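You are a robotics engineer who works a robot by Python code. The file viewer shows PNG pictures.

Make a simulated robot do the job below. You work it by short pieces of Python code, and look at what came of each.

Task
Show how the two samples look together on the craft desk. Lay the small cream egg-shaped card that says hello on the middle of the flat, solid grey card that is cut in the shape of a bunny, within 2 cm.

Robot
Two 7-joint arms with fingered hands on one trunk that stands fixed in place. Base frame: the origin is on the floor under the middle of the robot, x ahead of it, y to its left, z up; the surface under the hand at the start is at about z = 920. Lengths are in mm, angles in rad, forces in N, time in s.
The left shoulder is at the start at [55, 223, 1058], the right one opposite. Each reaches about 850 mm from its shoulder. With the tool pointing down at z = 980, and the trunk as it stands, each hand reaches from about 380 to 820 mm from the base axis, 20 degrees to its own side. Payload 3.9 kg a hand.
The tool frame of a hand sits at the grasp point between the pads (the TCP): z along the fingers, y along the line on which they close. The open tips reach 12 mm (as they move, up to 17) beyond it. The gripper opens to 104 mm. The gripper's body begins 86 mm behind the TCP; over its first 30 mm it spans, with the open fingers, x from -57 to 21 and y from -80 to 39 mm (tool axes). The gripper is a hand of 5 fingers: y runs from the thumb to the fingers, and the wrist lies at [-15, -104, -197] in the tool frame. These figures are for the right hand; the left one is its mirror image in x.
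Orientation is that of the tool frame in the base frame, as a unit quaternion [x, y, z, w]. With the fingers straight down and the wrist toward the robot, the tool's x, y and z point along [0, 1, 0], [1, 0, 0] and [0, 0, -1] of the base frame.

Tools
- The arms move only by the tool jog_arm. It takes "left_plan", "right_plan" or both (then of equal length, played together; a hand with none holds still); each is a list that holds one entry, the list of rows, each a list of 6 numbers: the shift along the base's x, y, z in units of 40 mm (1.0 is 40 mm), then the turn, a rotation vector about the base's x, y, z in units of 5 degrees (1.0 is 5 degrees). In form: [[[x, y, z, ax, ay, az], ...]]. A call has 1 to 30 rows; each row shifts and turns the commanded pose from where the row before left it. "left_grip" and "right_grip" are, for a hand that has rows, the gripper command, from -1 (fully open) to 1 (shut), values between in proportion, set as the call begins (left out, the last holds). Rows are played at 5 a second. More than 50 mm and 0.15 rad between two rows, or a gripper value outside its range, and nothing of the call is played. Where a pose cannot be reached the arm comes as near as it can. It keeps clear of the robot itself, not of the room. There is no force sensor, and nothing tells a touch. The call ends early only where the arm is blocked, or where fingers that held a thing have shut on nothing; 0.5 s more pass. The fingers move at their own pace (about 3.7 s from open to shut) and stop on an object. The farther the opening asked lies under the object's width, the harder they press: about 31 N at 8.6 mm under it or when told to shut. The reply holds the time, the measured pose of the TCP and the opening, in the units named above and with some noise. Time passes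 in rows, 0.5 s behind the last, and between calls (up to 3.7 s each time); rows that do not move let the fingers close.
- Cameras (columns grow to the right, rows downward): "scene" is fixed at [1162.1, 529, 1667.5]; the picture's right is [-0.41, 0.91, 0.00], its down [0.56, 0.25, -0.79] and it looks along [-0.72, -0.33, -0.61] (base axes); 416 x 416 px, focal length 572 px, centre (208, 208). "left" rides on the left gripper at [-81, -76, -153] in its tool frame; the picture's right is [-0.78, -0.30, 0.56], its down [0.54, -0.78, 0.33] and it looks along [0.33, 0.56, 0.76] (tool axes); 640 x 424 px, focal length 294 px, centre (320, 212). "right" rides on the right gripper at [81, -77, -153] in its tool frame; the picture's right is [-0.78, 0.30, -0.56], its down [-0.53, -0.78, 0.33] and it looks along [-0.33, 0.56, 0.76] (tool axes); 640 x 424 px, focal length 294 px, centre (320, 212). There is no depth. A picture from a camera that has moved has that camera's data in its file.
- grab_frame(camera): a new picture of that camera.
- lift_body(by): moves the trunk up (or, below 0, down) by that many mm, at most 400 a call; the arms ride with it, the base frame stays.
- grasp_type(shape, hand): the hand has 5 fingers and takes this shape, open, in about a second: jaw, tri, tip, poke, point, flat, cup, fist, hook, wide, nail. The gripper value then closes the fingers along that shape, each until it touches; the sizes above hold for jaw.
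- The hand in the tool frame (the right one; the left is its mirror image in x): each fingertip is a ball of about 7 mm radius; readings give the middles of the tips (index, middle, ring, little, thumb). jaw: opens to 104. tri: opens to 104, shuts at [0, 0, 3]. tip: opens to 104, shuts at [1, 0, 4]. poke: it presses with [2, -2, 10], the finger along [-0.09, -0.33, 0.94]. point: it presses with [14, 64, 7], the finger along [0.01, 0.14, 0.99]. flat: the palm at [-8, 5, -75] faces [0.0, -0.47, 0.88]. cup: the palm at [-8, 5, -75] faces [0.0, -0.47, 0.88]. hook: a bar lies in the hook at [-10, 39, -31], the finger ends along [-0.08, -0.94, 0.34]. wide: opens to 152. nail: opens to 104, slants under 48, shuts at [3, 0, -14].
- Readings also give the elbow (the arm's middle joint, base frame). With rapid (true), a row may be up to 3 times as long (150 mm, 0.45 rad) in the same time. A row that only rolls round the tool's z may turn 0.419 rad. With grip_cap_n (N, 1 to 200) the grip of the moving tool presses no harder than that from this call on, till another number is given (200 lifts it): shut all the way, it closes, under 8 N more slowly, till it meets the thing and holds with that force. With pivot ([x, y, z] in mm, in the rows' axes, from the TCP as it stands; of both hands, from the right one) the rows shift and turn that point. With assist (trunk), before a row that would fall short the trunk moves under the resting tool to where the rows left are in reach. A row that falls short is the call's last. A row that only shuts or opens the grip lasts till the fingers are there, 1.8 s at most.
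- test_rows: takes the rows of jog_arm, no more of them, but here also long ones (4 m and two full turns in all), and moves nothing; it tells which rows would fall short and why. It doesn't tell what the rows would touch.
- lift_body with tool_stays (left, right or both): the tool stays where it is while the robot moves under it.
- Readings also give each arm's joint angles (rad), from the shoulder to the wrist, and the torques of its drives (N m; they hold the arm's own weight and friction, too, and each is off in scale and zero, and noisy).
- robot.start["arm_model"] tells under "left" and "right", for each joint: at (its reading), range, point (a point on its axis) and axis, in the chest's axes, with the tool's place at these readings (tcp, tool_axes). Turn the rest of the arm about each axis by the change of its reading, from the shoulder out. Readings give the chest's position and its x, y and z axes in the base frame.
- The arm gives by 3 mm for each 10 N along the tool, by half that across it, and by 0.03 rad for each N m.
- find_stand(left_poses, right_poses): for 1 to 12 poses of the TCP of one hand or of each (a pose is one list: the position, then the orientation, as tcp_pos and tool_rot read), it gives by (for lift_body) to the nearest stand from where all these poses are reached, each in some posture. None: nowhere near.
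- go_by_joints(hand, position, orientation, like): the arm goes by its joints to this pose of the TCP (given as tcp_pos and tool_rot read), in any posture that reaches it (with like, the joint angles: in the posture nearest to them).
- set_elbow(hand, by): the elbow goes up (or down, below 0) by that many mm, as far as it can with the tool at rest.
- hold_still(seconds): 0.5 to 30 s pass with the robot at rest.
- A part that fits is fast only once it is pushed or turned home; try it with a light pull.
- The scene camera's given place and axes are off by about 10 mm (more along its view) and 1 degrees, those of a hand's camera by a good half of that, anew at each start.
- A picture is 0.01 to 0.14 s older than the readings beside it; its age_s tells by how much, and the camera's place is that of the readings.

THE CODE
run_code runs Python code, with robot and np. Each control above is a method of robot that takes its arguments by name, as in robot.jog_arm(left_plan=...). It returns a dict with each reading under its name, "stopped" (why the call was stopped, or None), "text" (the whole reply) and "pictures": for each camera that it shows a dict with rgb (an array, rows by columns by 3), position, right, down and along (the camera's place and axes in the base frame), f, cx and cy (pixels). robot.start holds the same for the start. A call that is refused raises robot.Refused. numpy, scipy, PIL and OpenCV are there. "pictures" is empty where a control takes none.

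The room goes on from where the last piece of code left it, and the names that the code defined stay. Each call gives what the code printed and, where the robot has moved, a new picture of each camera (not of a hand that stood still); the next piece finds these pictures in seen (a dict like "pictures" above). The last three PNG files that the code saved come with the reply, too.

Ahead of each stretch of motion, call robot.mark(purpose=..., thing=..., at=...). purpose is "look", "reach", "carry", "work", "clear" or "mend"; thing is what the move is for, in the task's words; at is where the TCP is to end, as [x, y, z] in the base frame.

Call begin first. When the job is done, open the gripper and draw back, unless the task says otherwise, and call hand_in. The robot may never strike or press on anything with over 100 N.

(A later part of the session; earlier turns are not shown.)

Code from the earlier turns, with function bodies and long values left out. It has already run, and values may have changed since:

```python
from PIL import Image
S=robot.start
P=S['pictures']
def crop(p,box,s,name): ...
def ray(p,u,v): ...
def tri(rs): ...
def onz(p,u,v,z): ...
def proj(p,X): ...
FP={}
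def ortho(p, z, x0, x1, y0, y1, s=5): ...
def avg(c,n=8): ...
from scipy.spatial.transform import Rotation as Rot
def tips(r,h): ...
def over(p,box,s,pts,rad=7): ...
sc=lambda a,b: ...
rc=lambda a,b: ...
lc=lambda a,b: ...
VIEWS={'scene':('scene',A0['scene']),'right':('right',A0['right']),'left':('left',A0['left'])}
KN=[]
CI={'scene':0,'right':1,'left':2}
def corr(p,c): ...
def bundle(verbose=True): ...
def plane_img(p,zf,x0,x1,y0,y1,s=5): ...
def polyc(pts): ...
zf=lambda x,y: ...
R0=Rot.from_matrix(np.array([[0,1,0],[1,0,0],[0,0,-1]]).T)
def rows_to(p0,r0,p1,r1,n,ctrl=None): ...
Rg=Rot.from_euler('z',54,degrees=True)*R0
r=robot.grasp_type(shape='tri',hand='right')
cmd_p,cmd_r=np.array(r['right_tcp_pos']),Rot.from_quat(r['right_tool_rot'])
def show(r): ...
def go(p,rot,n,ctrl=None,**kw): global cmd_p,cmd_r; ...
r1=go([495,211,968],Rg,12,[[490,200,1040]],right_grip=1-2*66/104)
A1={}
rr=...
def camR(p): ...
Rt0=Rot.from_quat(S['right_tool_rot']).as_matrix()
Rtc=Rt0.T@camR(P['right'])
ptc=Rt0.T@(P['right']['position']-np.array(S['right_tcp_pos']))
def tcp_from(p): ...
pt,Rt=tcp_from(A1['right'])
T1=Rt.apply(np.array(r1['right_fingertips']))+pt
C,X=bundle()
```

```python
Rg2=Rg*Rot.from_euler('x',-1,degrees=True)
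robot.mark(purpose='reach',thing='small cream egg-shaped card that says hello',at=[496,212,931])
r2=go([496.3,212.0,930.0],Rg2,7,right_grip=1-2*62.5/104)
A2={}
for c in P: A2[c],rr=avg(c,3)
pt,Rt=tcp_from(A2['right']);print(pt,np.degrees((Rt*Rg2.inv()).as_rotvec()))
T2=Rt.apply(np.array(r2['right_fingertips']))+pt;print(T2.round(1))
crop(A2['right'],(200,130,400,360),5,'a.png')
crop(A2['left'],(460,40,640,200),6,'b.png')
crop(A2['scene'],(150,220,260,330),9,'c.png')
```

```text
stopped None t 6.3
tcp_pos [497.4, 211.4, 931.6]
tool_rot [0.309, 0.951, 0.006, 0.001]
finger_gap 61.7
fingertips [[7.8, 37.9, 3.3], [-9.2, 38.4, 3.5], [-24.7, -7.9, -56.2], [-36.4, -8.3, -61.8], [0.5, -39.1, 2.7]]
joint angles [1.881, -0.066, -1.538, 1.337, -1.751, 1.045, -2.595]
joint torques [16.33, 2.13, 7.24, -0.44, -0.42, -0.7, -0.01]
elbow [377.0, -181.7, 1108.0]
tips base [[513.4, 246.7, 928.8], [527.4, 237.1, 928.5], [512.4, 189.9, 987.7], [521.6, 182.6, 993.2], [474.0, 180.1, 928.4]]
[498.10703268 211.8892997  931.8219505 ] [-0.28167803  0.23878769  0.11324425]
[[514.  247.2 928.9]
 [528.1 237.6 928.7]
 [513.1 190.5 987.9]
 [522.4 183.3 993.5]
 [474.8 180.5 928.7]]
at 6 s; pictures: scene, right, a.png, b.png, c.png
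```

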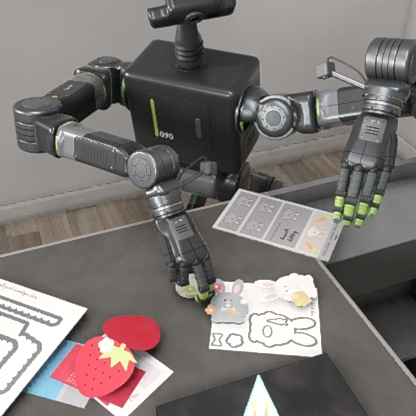

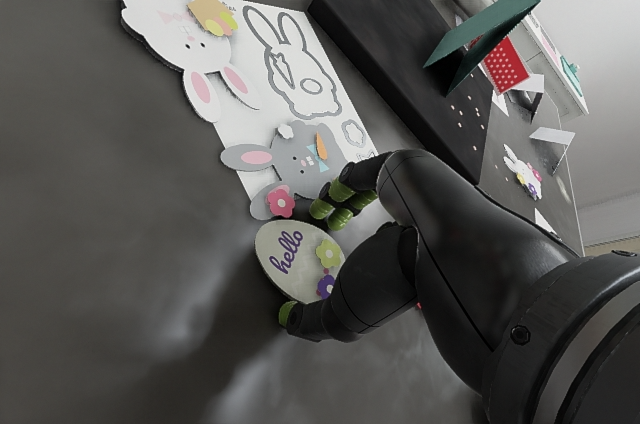

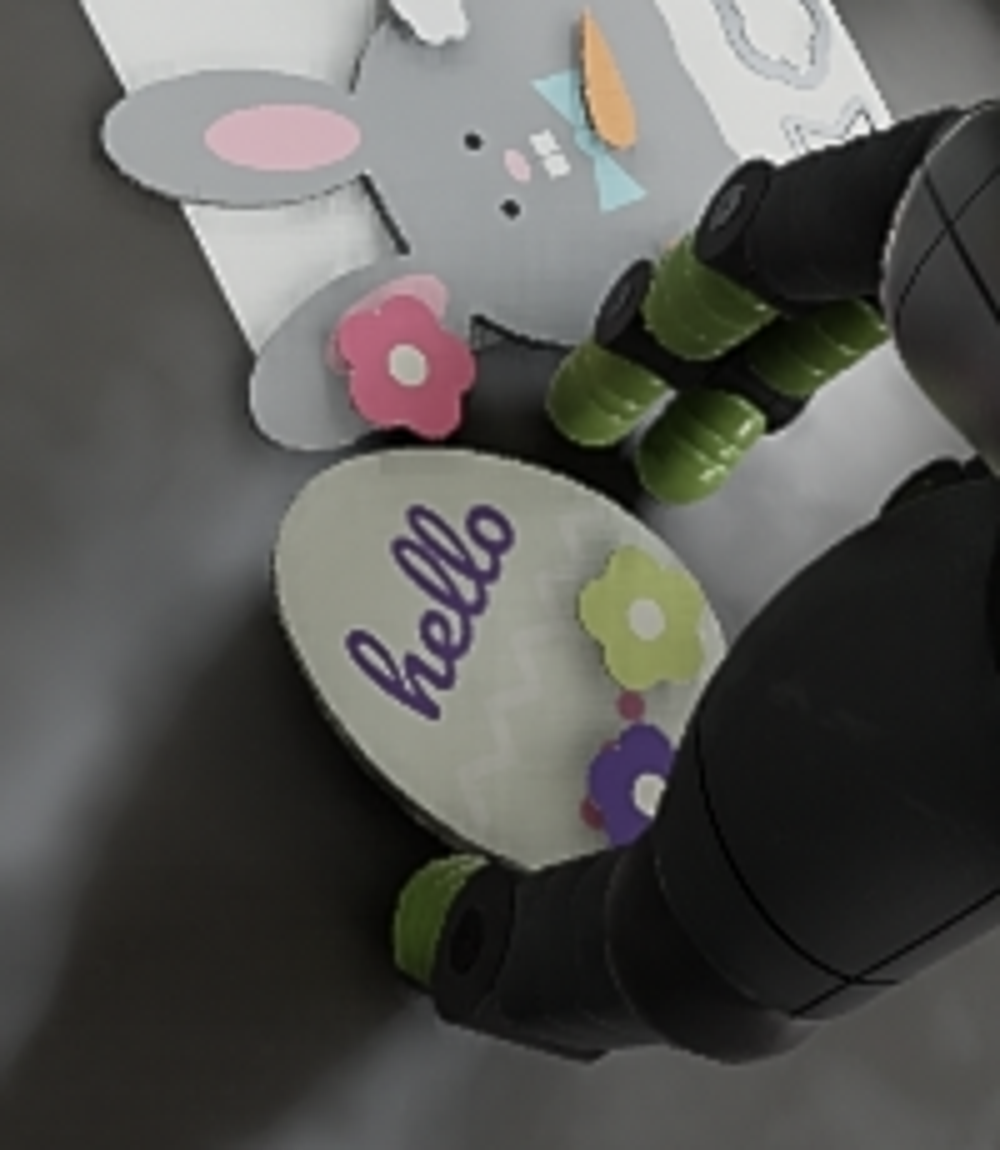

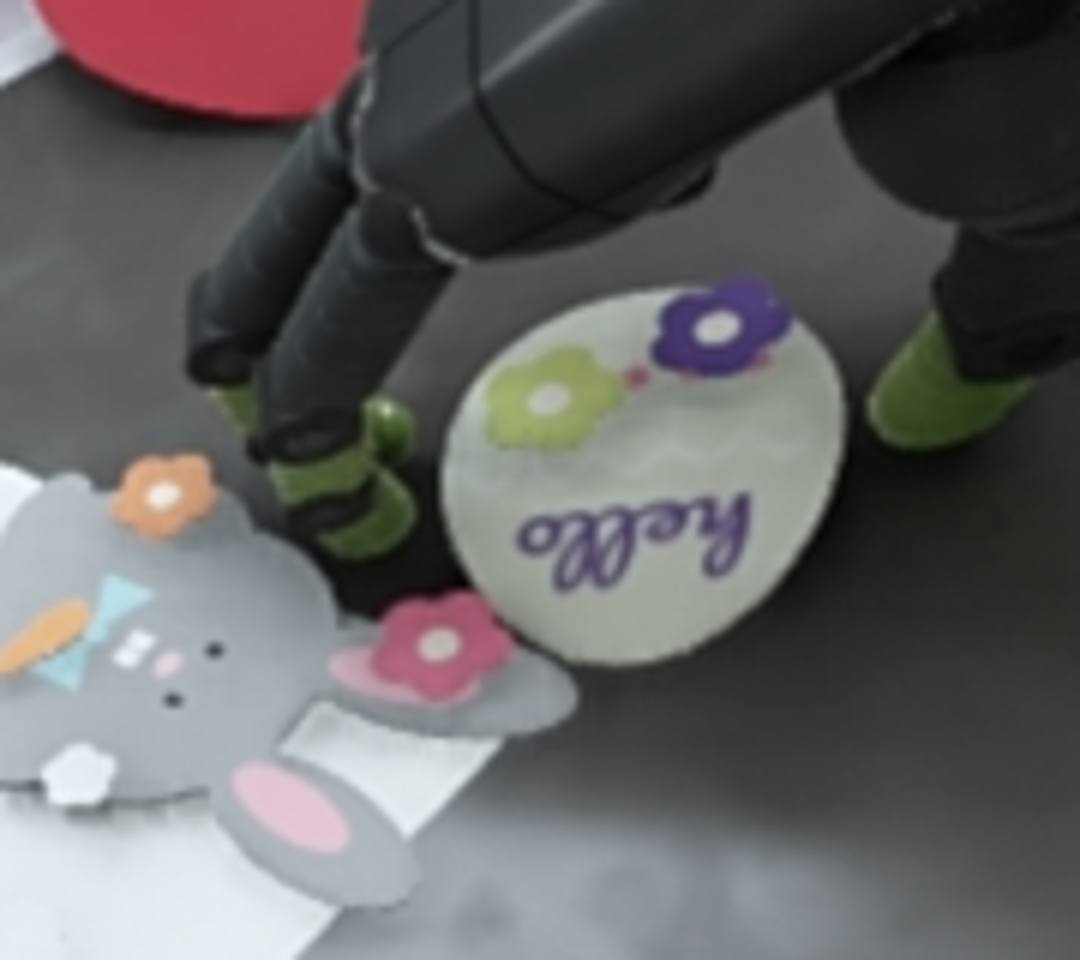

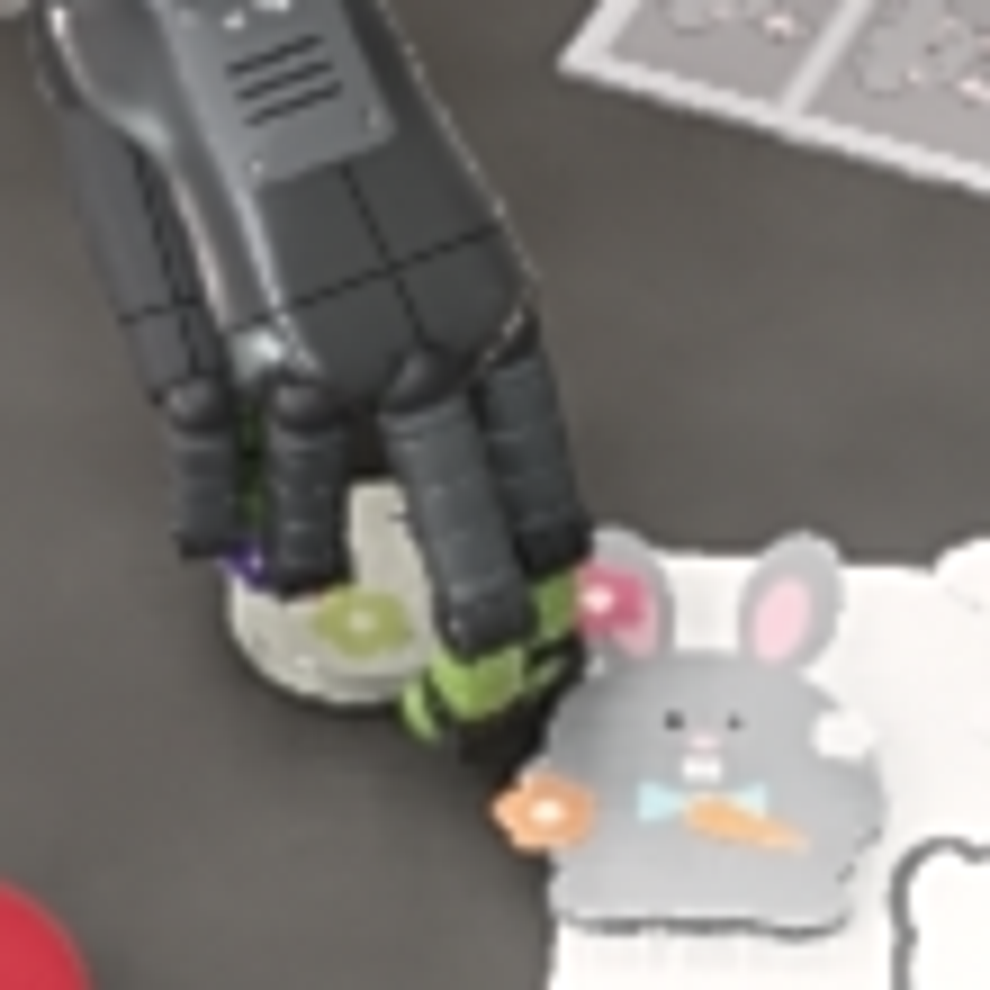

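```python
r3=go([495.8,212.0,928.4],Rg2,2)
p,_=avg('right',1);pt,Rt=tcp_from(p);print(pt,np.degrees((Rt*Rg2.inv()).as_rotvec()))
```

```text
stopped None t 6.8
tcp_pos [496.6, 211.1, 932.5]
tool_rot [0.309, 0.951, 0.006, 0.001]
finger_gap 61.4
fingertips [[7.8, 37.9, 3.3], [-9.2, 38.4, 3.5], [-24.7, -7.9, -56.2], [-36.4, -8.3, -61.8], [0.5, -39.1, 2.7]]
joint angles [1.88, -0.065, -1.538, 1.34, -1.752, 1.045, -2.594]
joint torques [14.34, 2.92, 5.75, -0.09, -0.23, -0.29, 0.01]
elbow [373.7, -181.6, 1110.7]
tips base [[512.6, 246.4, 929.7], [526.6, 236.8, 929.4], [511.6, 189.6, 988.6], [520.8, 182.3, 994.1], [473.2, 179.8, 929.3]]
[496.54960993 211.01749471 932.13633607] [-0.30410535  0.22219746  0.05130369]
at 7 s; pictures: scene
```

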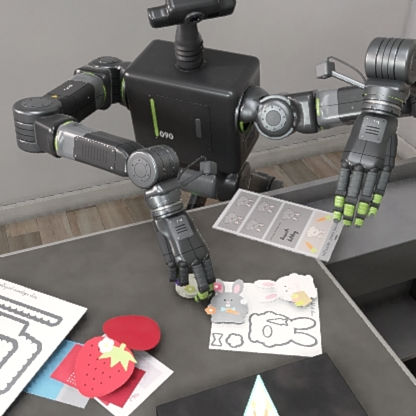

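```python
r4=robot.jog_arm(right_plan=[[[0]*6]],right_grip=1,grip_cap_n=6);show(r4)
def look(boxl=(460,40,640,200),boxs=(150,220,260,330)):
    A={}
    for c in P: A[c],rr=avg(c,2)
    pt,Rt=tcp_from(A['right']);print('tcp from cam',pt.round(1),np.degrees((Rt*cmd_r.inv()).as_rotvec()).round(2))
    crop(A['right'],(200,130,400,360),5,'a.png')
    crop(A['left'],boxl,6,'b.png')
    crop(A['scene'],boxs,9,'c.png')
    return A
A4=look()
```

```text
stopped None t 9.4
tcp_pos [495.2, 210.4, 932.4]
tool_rot [0.309, 0.951, 0.005, 0.001]
finger_gap 29.6
fingertips [[8.8, 13.5, 4.6], [-8.6, 15.6, 4.2], [-24.9, -6.4, -60.5], [-35.4, -7.4, -65.6], [-1.1, -35.9, 2.8]]
joint angles [1.881, -0.065, -1.538, 1.34, -1.752, 1.047, -2.592]
joint torques [14.46, 1.87, 5.77, -0.48, -0.21, -0.5, -0.04]
elbow [373.7, -181.6, 1110.7]
tips base [[496.0, 226.5, 927.9], [511.3, 218.0, 928.3], [511.3, 190.0, 992.8], [519.2, 183.0, 997.9], [475.0, 180.7, 929.2]]
tcp from cam [496.  210.9 932.3] [-0.34  0.25  0.02]
at 9 s; pictures: scene, right, a.png, b.png, c.png
```

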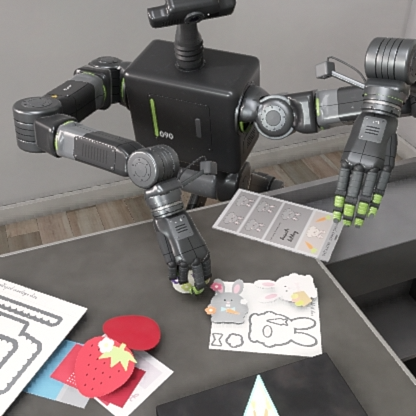

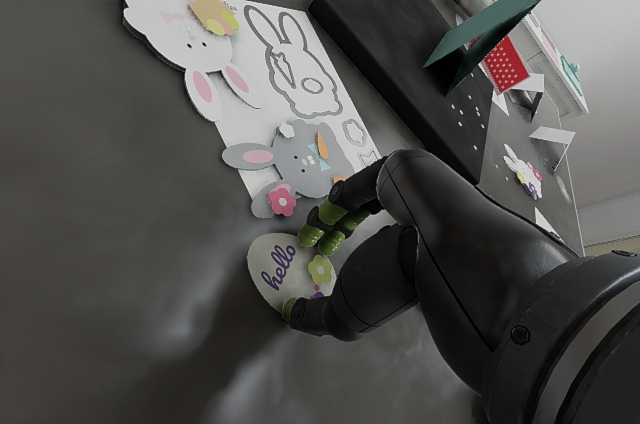

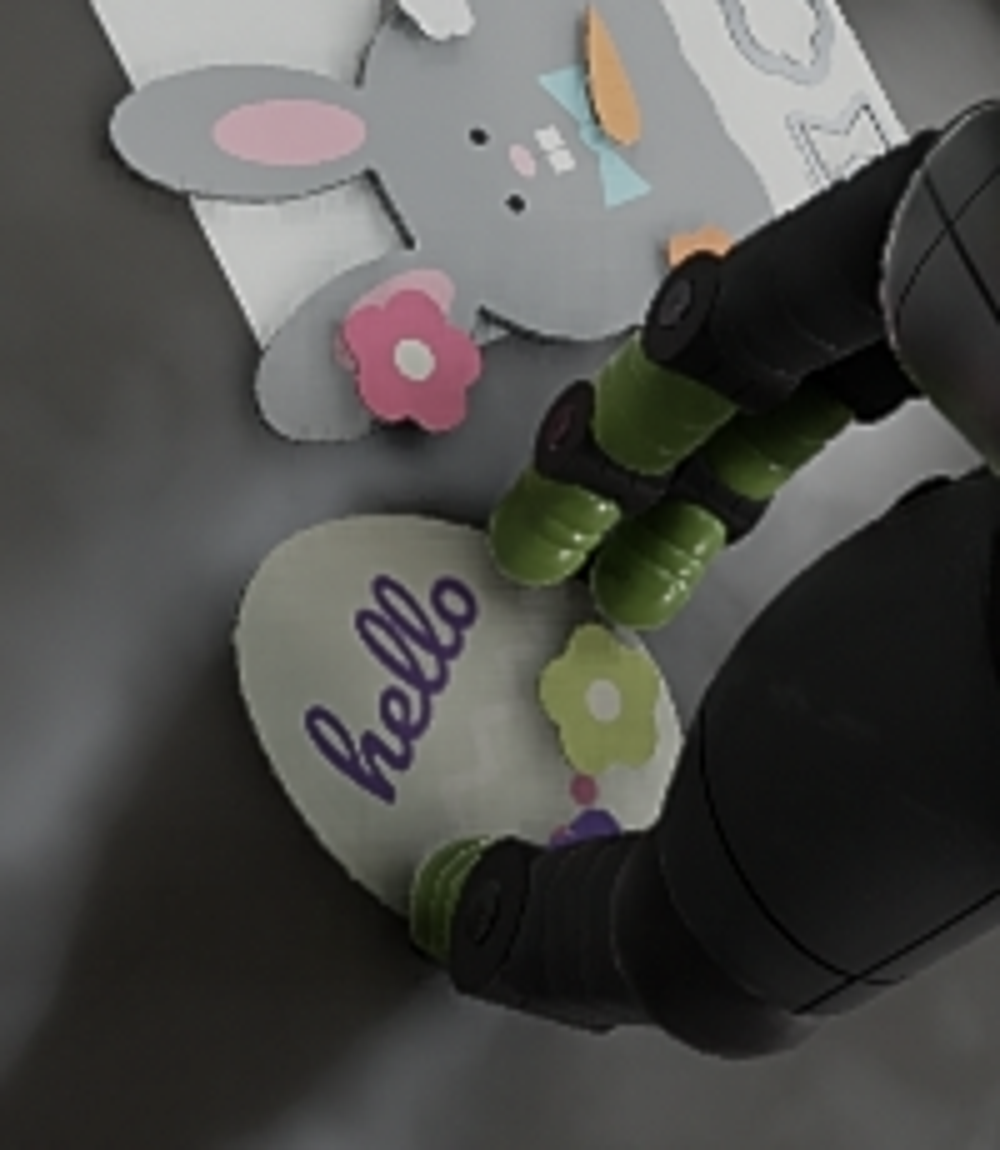

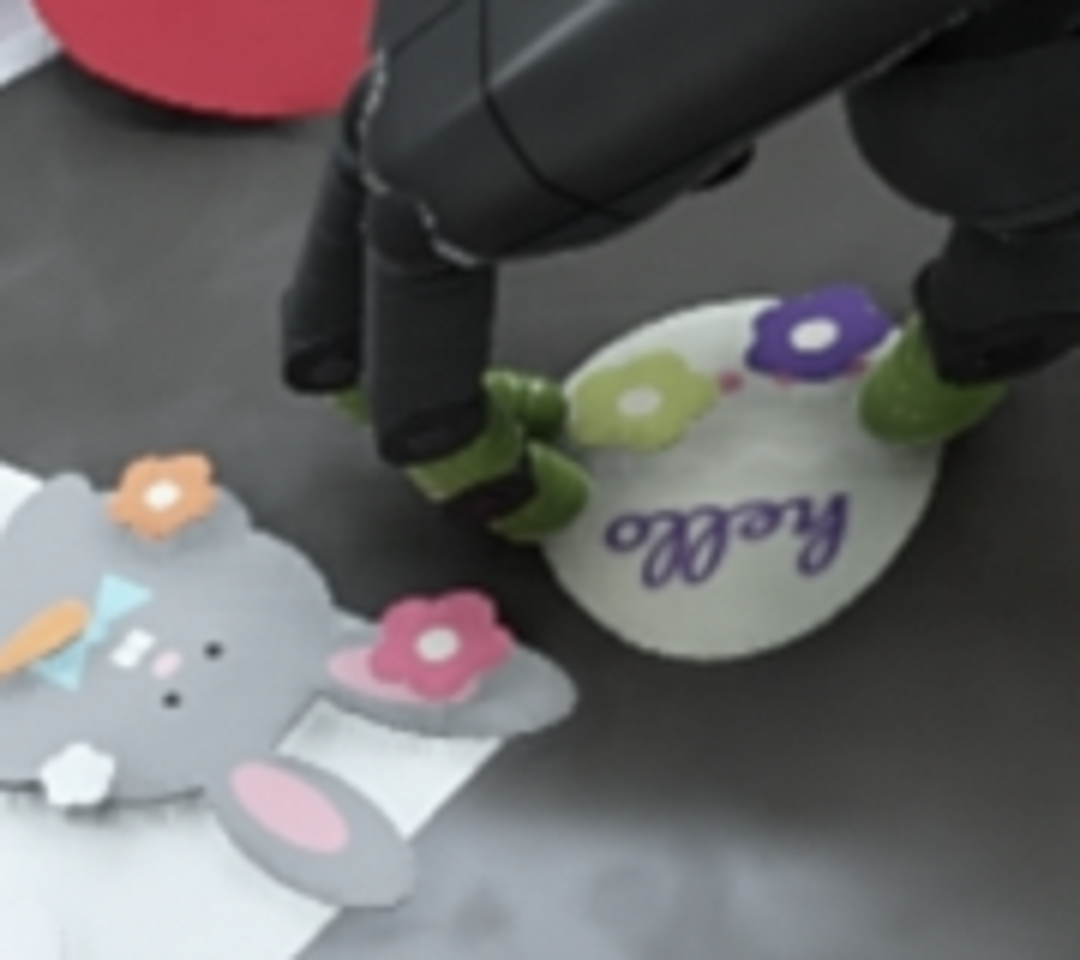

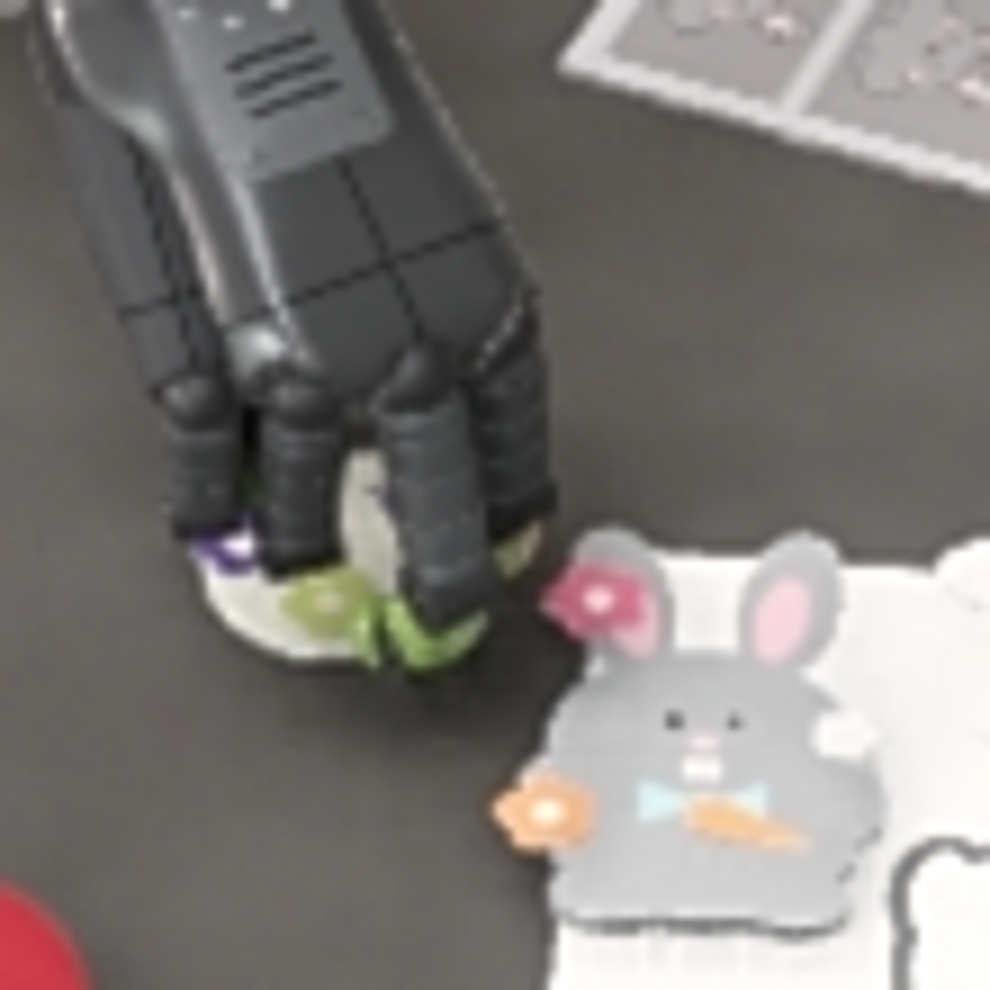

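```python
def tri3(A,obs):
    return tri([ray(corr(A[c],C[CI[c]]),*uv) for c,uv in obs.items()])
ra=lambda a,b:(200+a/5,130+b/5); la=lambda a,b:(460+a/6,40+b/6)
for nm,A,L in [('before',A2,{'green':((646,619),(547,398)),'dot':((630,706),(637,377)),'o':((492,531),(536,540)),'h':((364,650),(719,562)),'pink':((406,365),(436,644)),'eye1':((511,208),(214,651))}),
  ('now',A4,{'green':((603,700),(638,402)),'dot':((583,789),(731,382)),'o':((455,601),(625,535)),'h':((322,726),(814,560)),'pink':((413,359),(435,644)),'eye1':((517,203),(213,650))})]:
    for n,(a,b) in L.items():
        x,e=tri3(A,{'right':ra(*a),'left':la(*b)});print(nm,n,x.round(1),np.round(e,1))
pr,_=avg('right',10)
def bright(p,box,s,name,g=0.55):
    a=(255*(np.asarray(p['rgb'])/255.)**g).astype('uint8'); crop({'rgb':a},box,s,name)
bright(pr,(235,200,365,345),8,'a.png')
pl,_=avg('left',10); bright(pl,(510,75,640,160),10,'b.png')
ps,_=avg('scene',10); bright(ps,(160,255,230,310),16,'c.png')
```

```text
before green [513.2 214.1 929.7] [0.3 0.3]
before dot [507.5 202.7 929.1] [0.1 0.1]
before o [493.9 230.1 923.8] [0.5 0.5]
before h [471.4 215.7 924.6] [0. 0.]
before pink [485.  254.  925.8] [0.1 0.1]
before eye1 [508.9 280.1 925. ] [0.1 0.1]
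now green [505.3 203.5 924.2] [0.4 0.4]
now dot [499.2 192.3 923.5] [0.3 0.3]
now o [485.6 220.2 922.2] [0. 0.]
now h [463.2 206.4 923.1] [0.3 0.3]
now pink [484.7 254.  925.8] [0.3 0.3]
now eye1 [508.7 280.1 925.1] [0.1 0.1]
at 9 s; pictures: a.png, b.png, c.png
```

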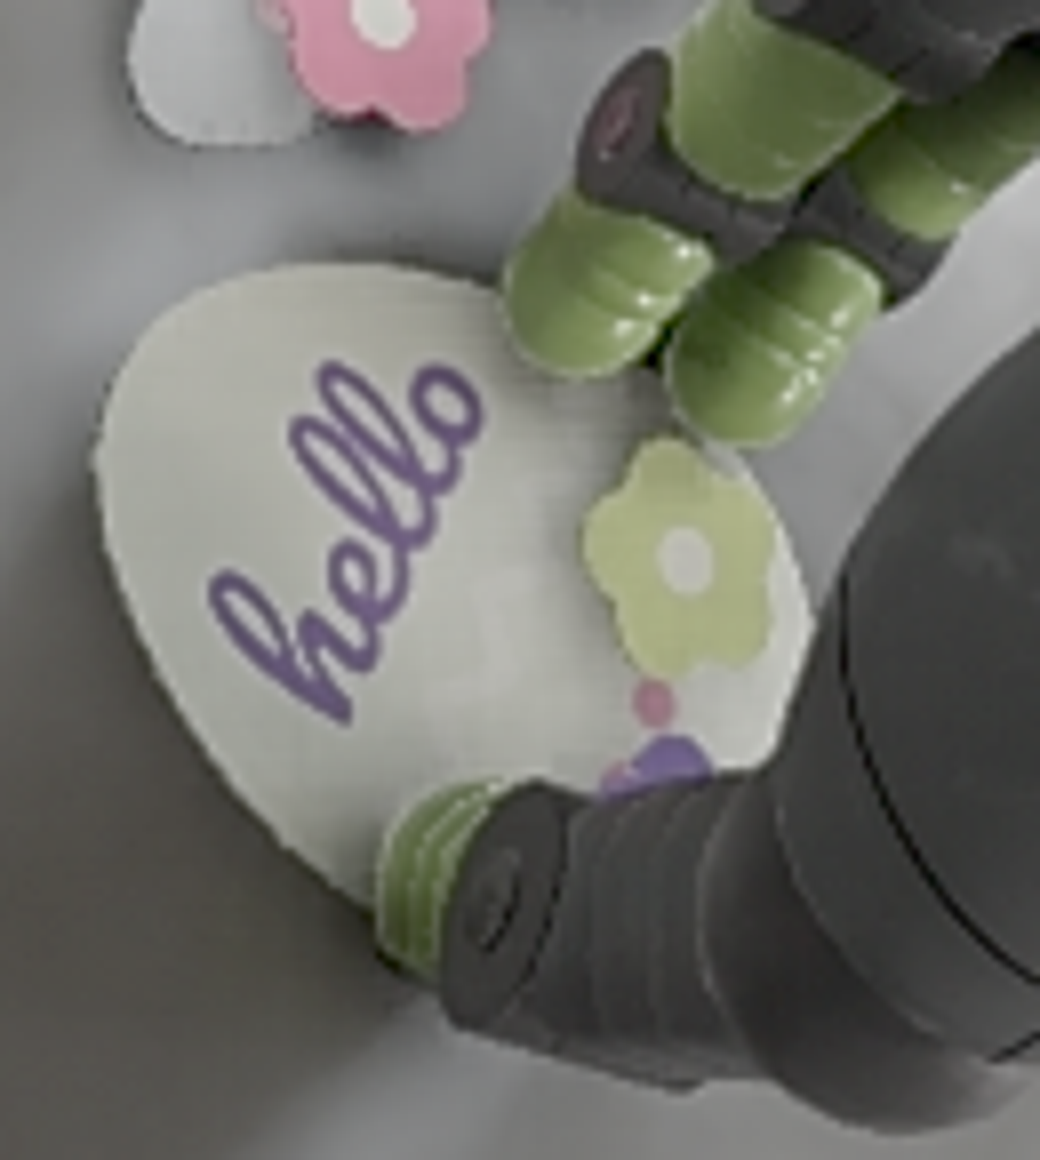

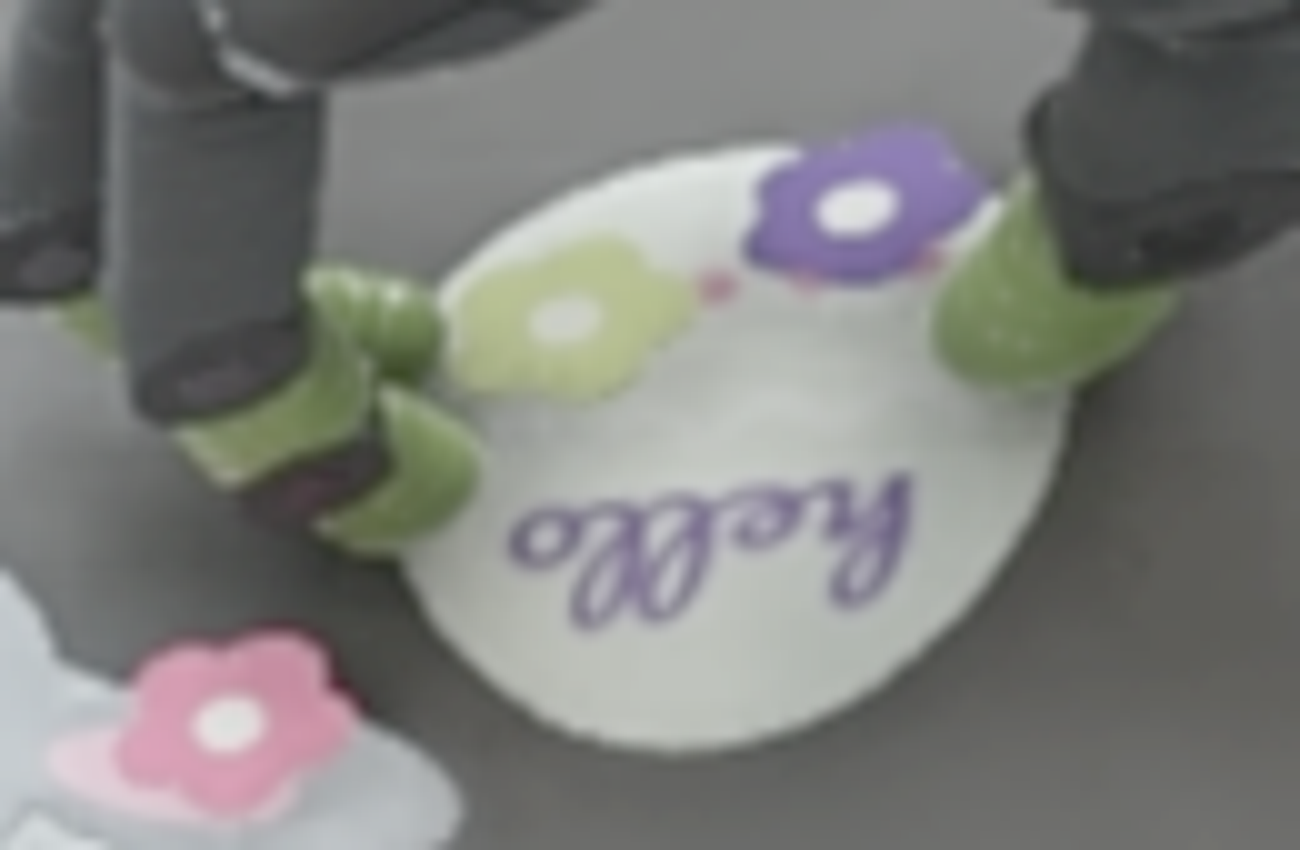

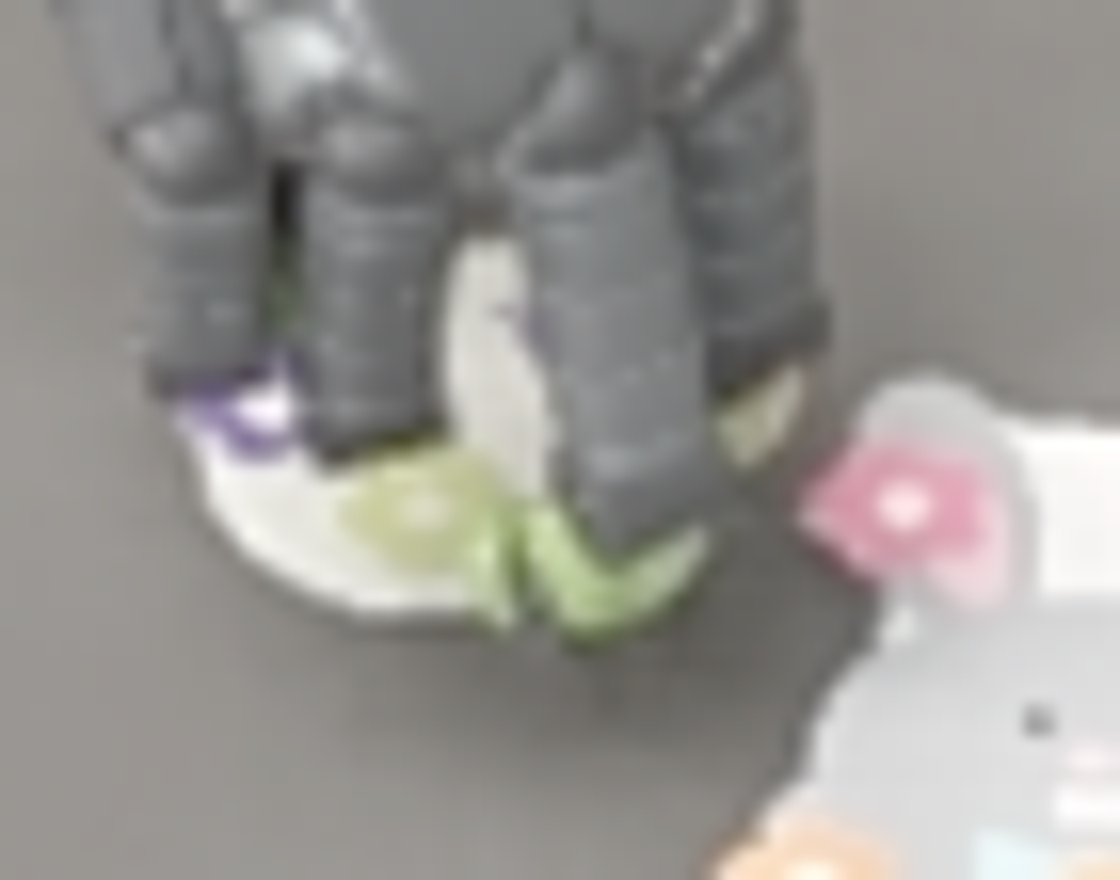

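```python
robot.mark(purpose='carry',thing='small cream egg-shaped card that says hello',at=[496,212,952])
r5=go([495.8,212.0,952],Rg2,7)
A5=look()
```

```text
stopped None t 11.1
tcp_pos [494.6, 208.7, 953.3]
tool_rot [0.309, 0.951, 0.006, 0.001]
finger_gap 29.6
fingertips [[8.8, 13.5, 4.6], [-8.6, 15.6, 4.2], [-24.9, -5.2, -65.2], [-37.9, -6.5, -70.7], [-1.2, -35.0, 2.8]]
joint angles [1.913, -0.065, -1.511, 1.33, -1.721, 1.075, -2.608]
joint torques [17.18, 3.32, 7.21, -0.75, -0.32, -0.56, 0.0]
elbow [375.7, -185.4, 1119.3]
tips base [[495.4, 224.8, 948.9], [510.8, 216.3, 949.3], [511.3, 189.2, 1018.4], [521.0, 180.4, 1023.8], [475.0, 179.7, 950.1]]
tcp from cam [495.6 210.8 952.3] [-0.33  0.21  0.1 ]
at 11 s; pictures: scene, right, a.png, b.png, c.png
```

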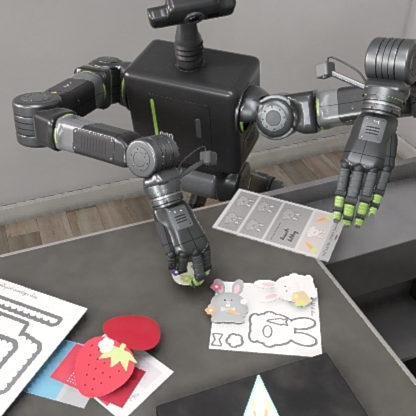

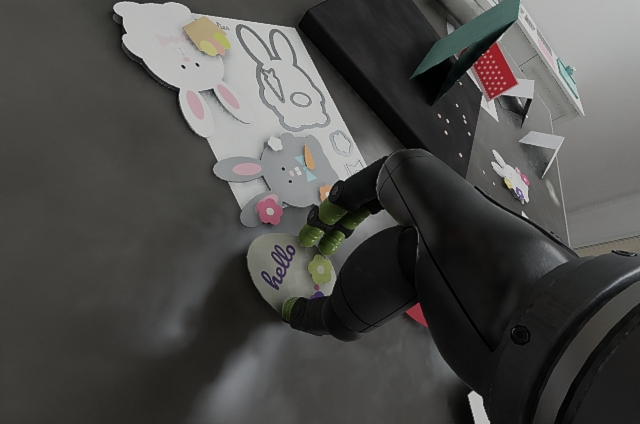

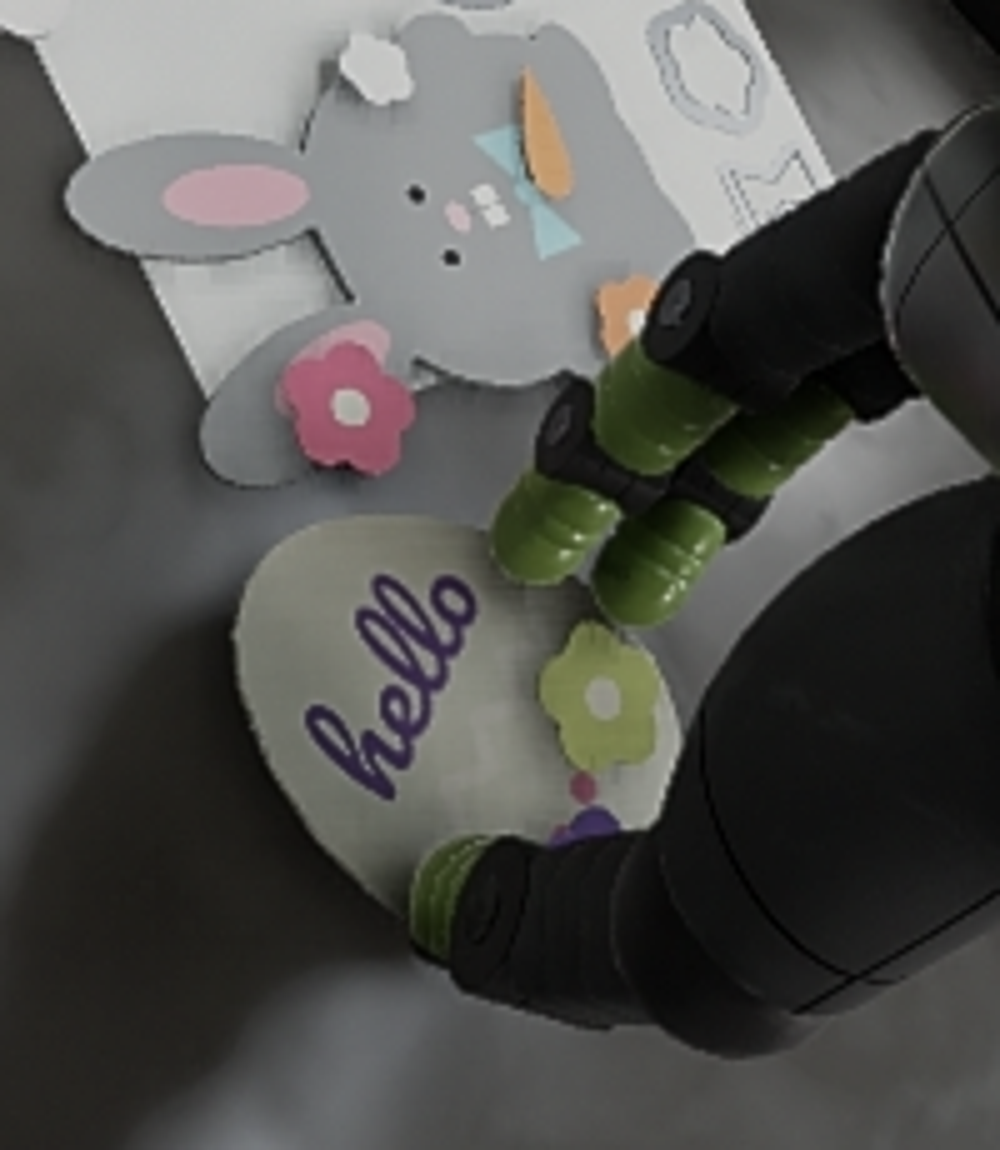

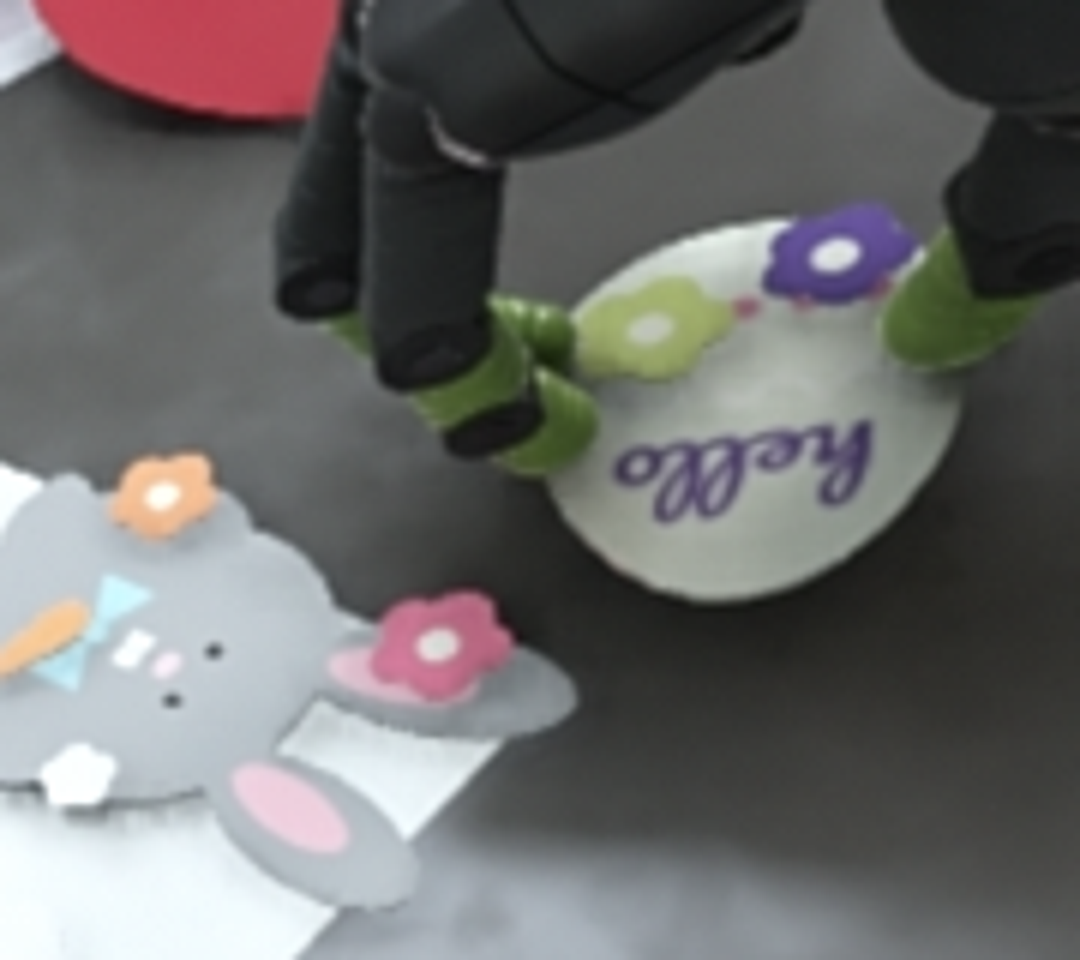

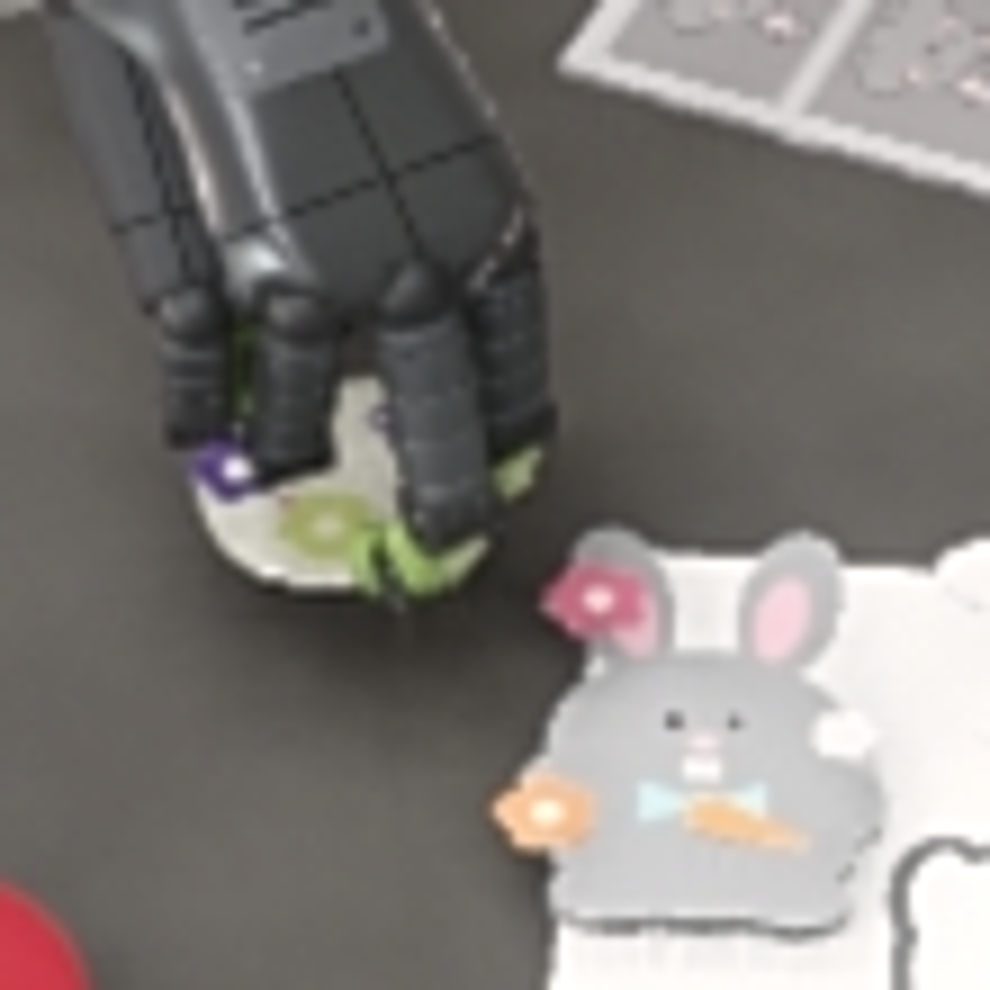

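```python
tgt=[518.8,294.4,939.6]
robot.mark(purpose='carry',thing='small cream egg-shaped card that says hello',at=tgt)
r6=go(tgt,Rg2,16,[[500,228,964],[518.8,294.4,972]])
A6=look((420,60,600,220),(175,235,285,345))
```

```text
stopped None t 14.8
tcp_pos [518.5, 293.1, 941.9]
tool_rot [0.309, 0.951, 0.011, 0.001]
finger_gap 29.6
fingertips [[8.8, 13.5, 4.6], [-8.6, 15.6, 4.2], [-24.9, -5.2, -65.2], [-37.9, -6.5, -70.7], [-1.2, -35.0, 2.8]]
joint angles [1.878, -0.372, -1.501, 0.857, -1.679, 1.033, -2.798]
joint torques [15.47, 2.58, 5.55, -0.54, -0.19, -0.79, -0.06]
elbow [349.2, -86.8, 1103.9]
tips base [[519.4, 309.3, 937.6], [534.7, 300.7, 938.0], [535.0, 272.9, 1006.9], [544.7, 264.1, 1012.3], [498.9, 264.1, 938.3]]
tcp from cam [520.1 292.4 941.6] [0.21 0.07 0.15]
at 15 s; pictures: scene, right, a.png, b.png, c.png
```

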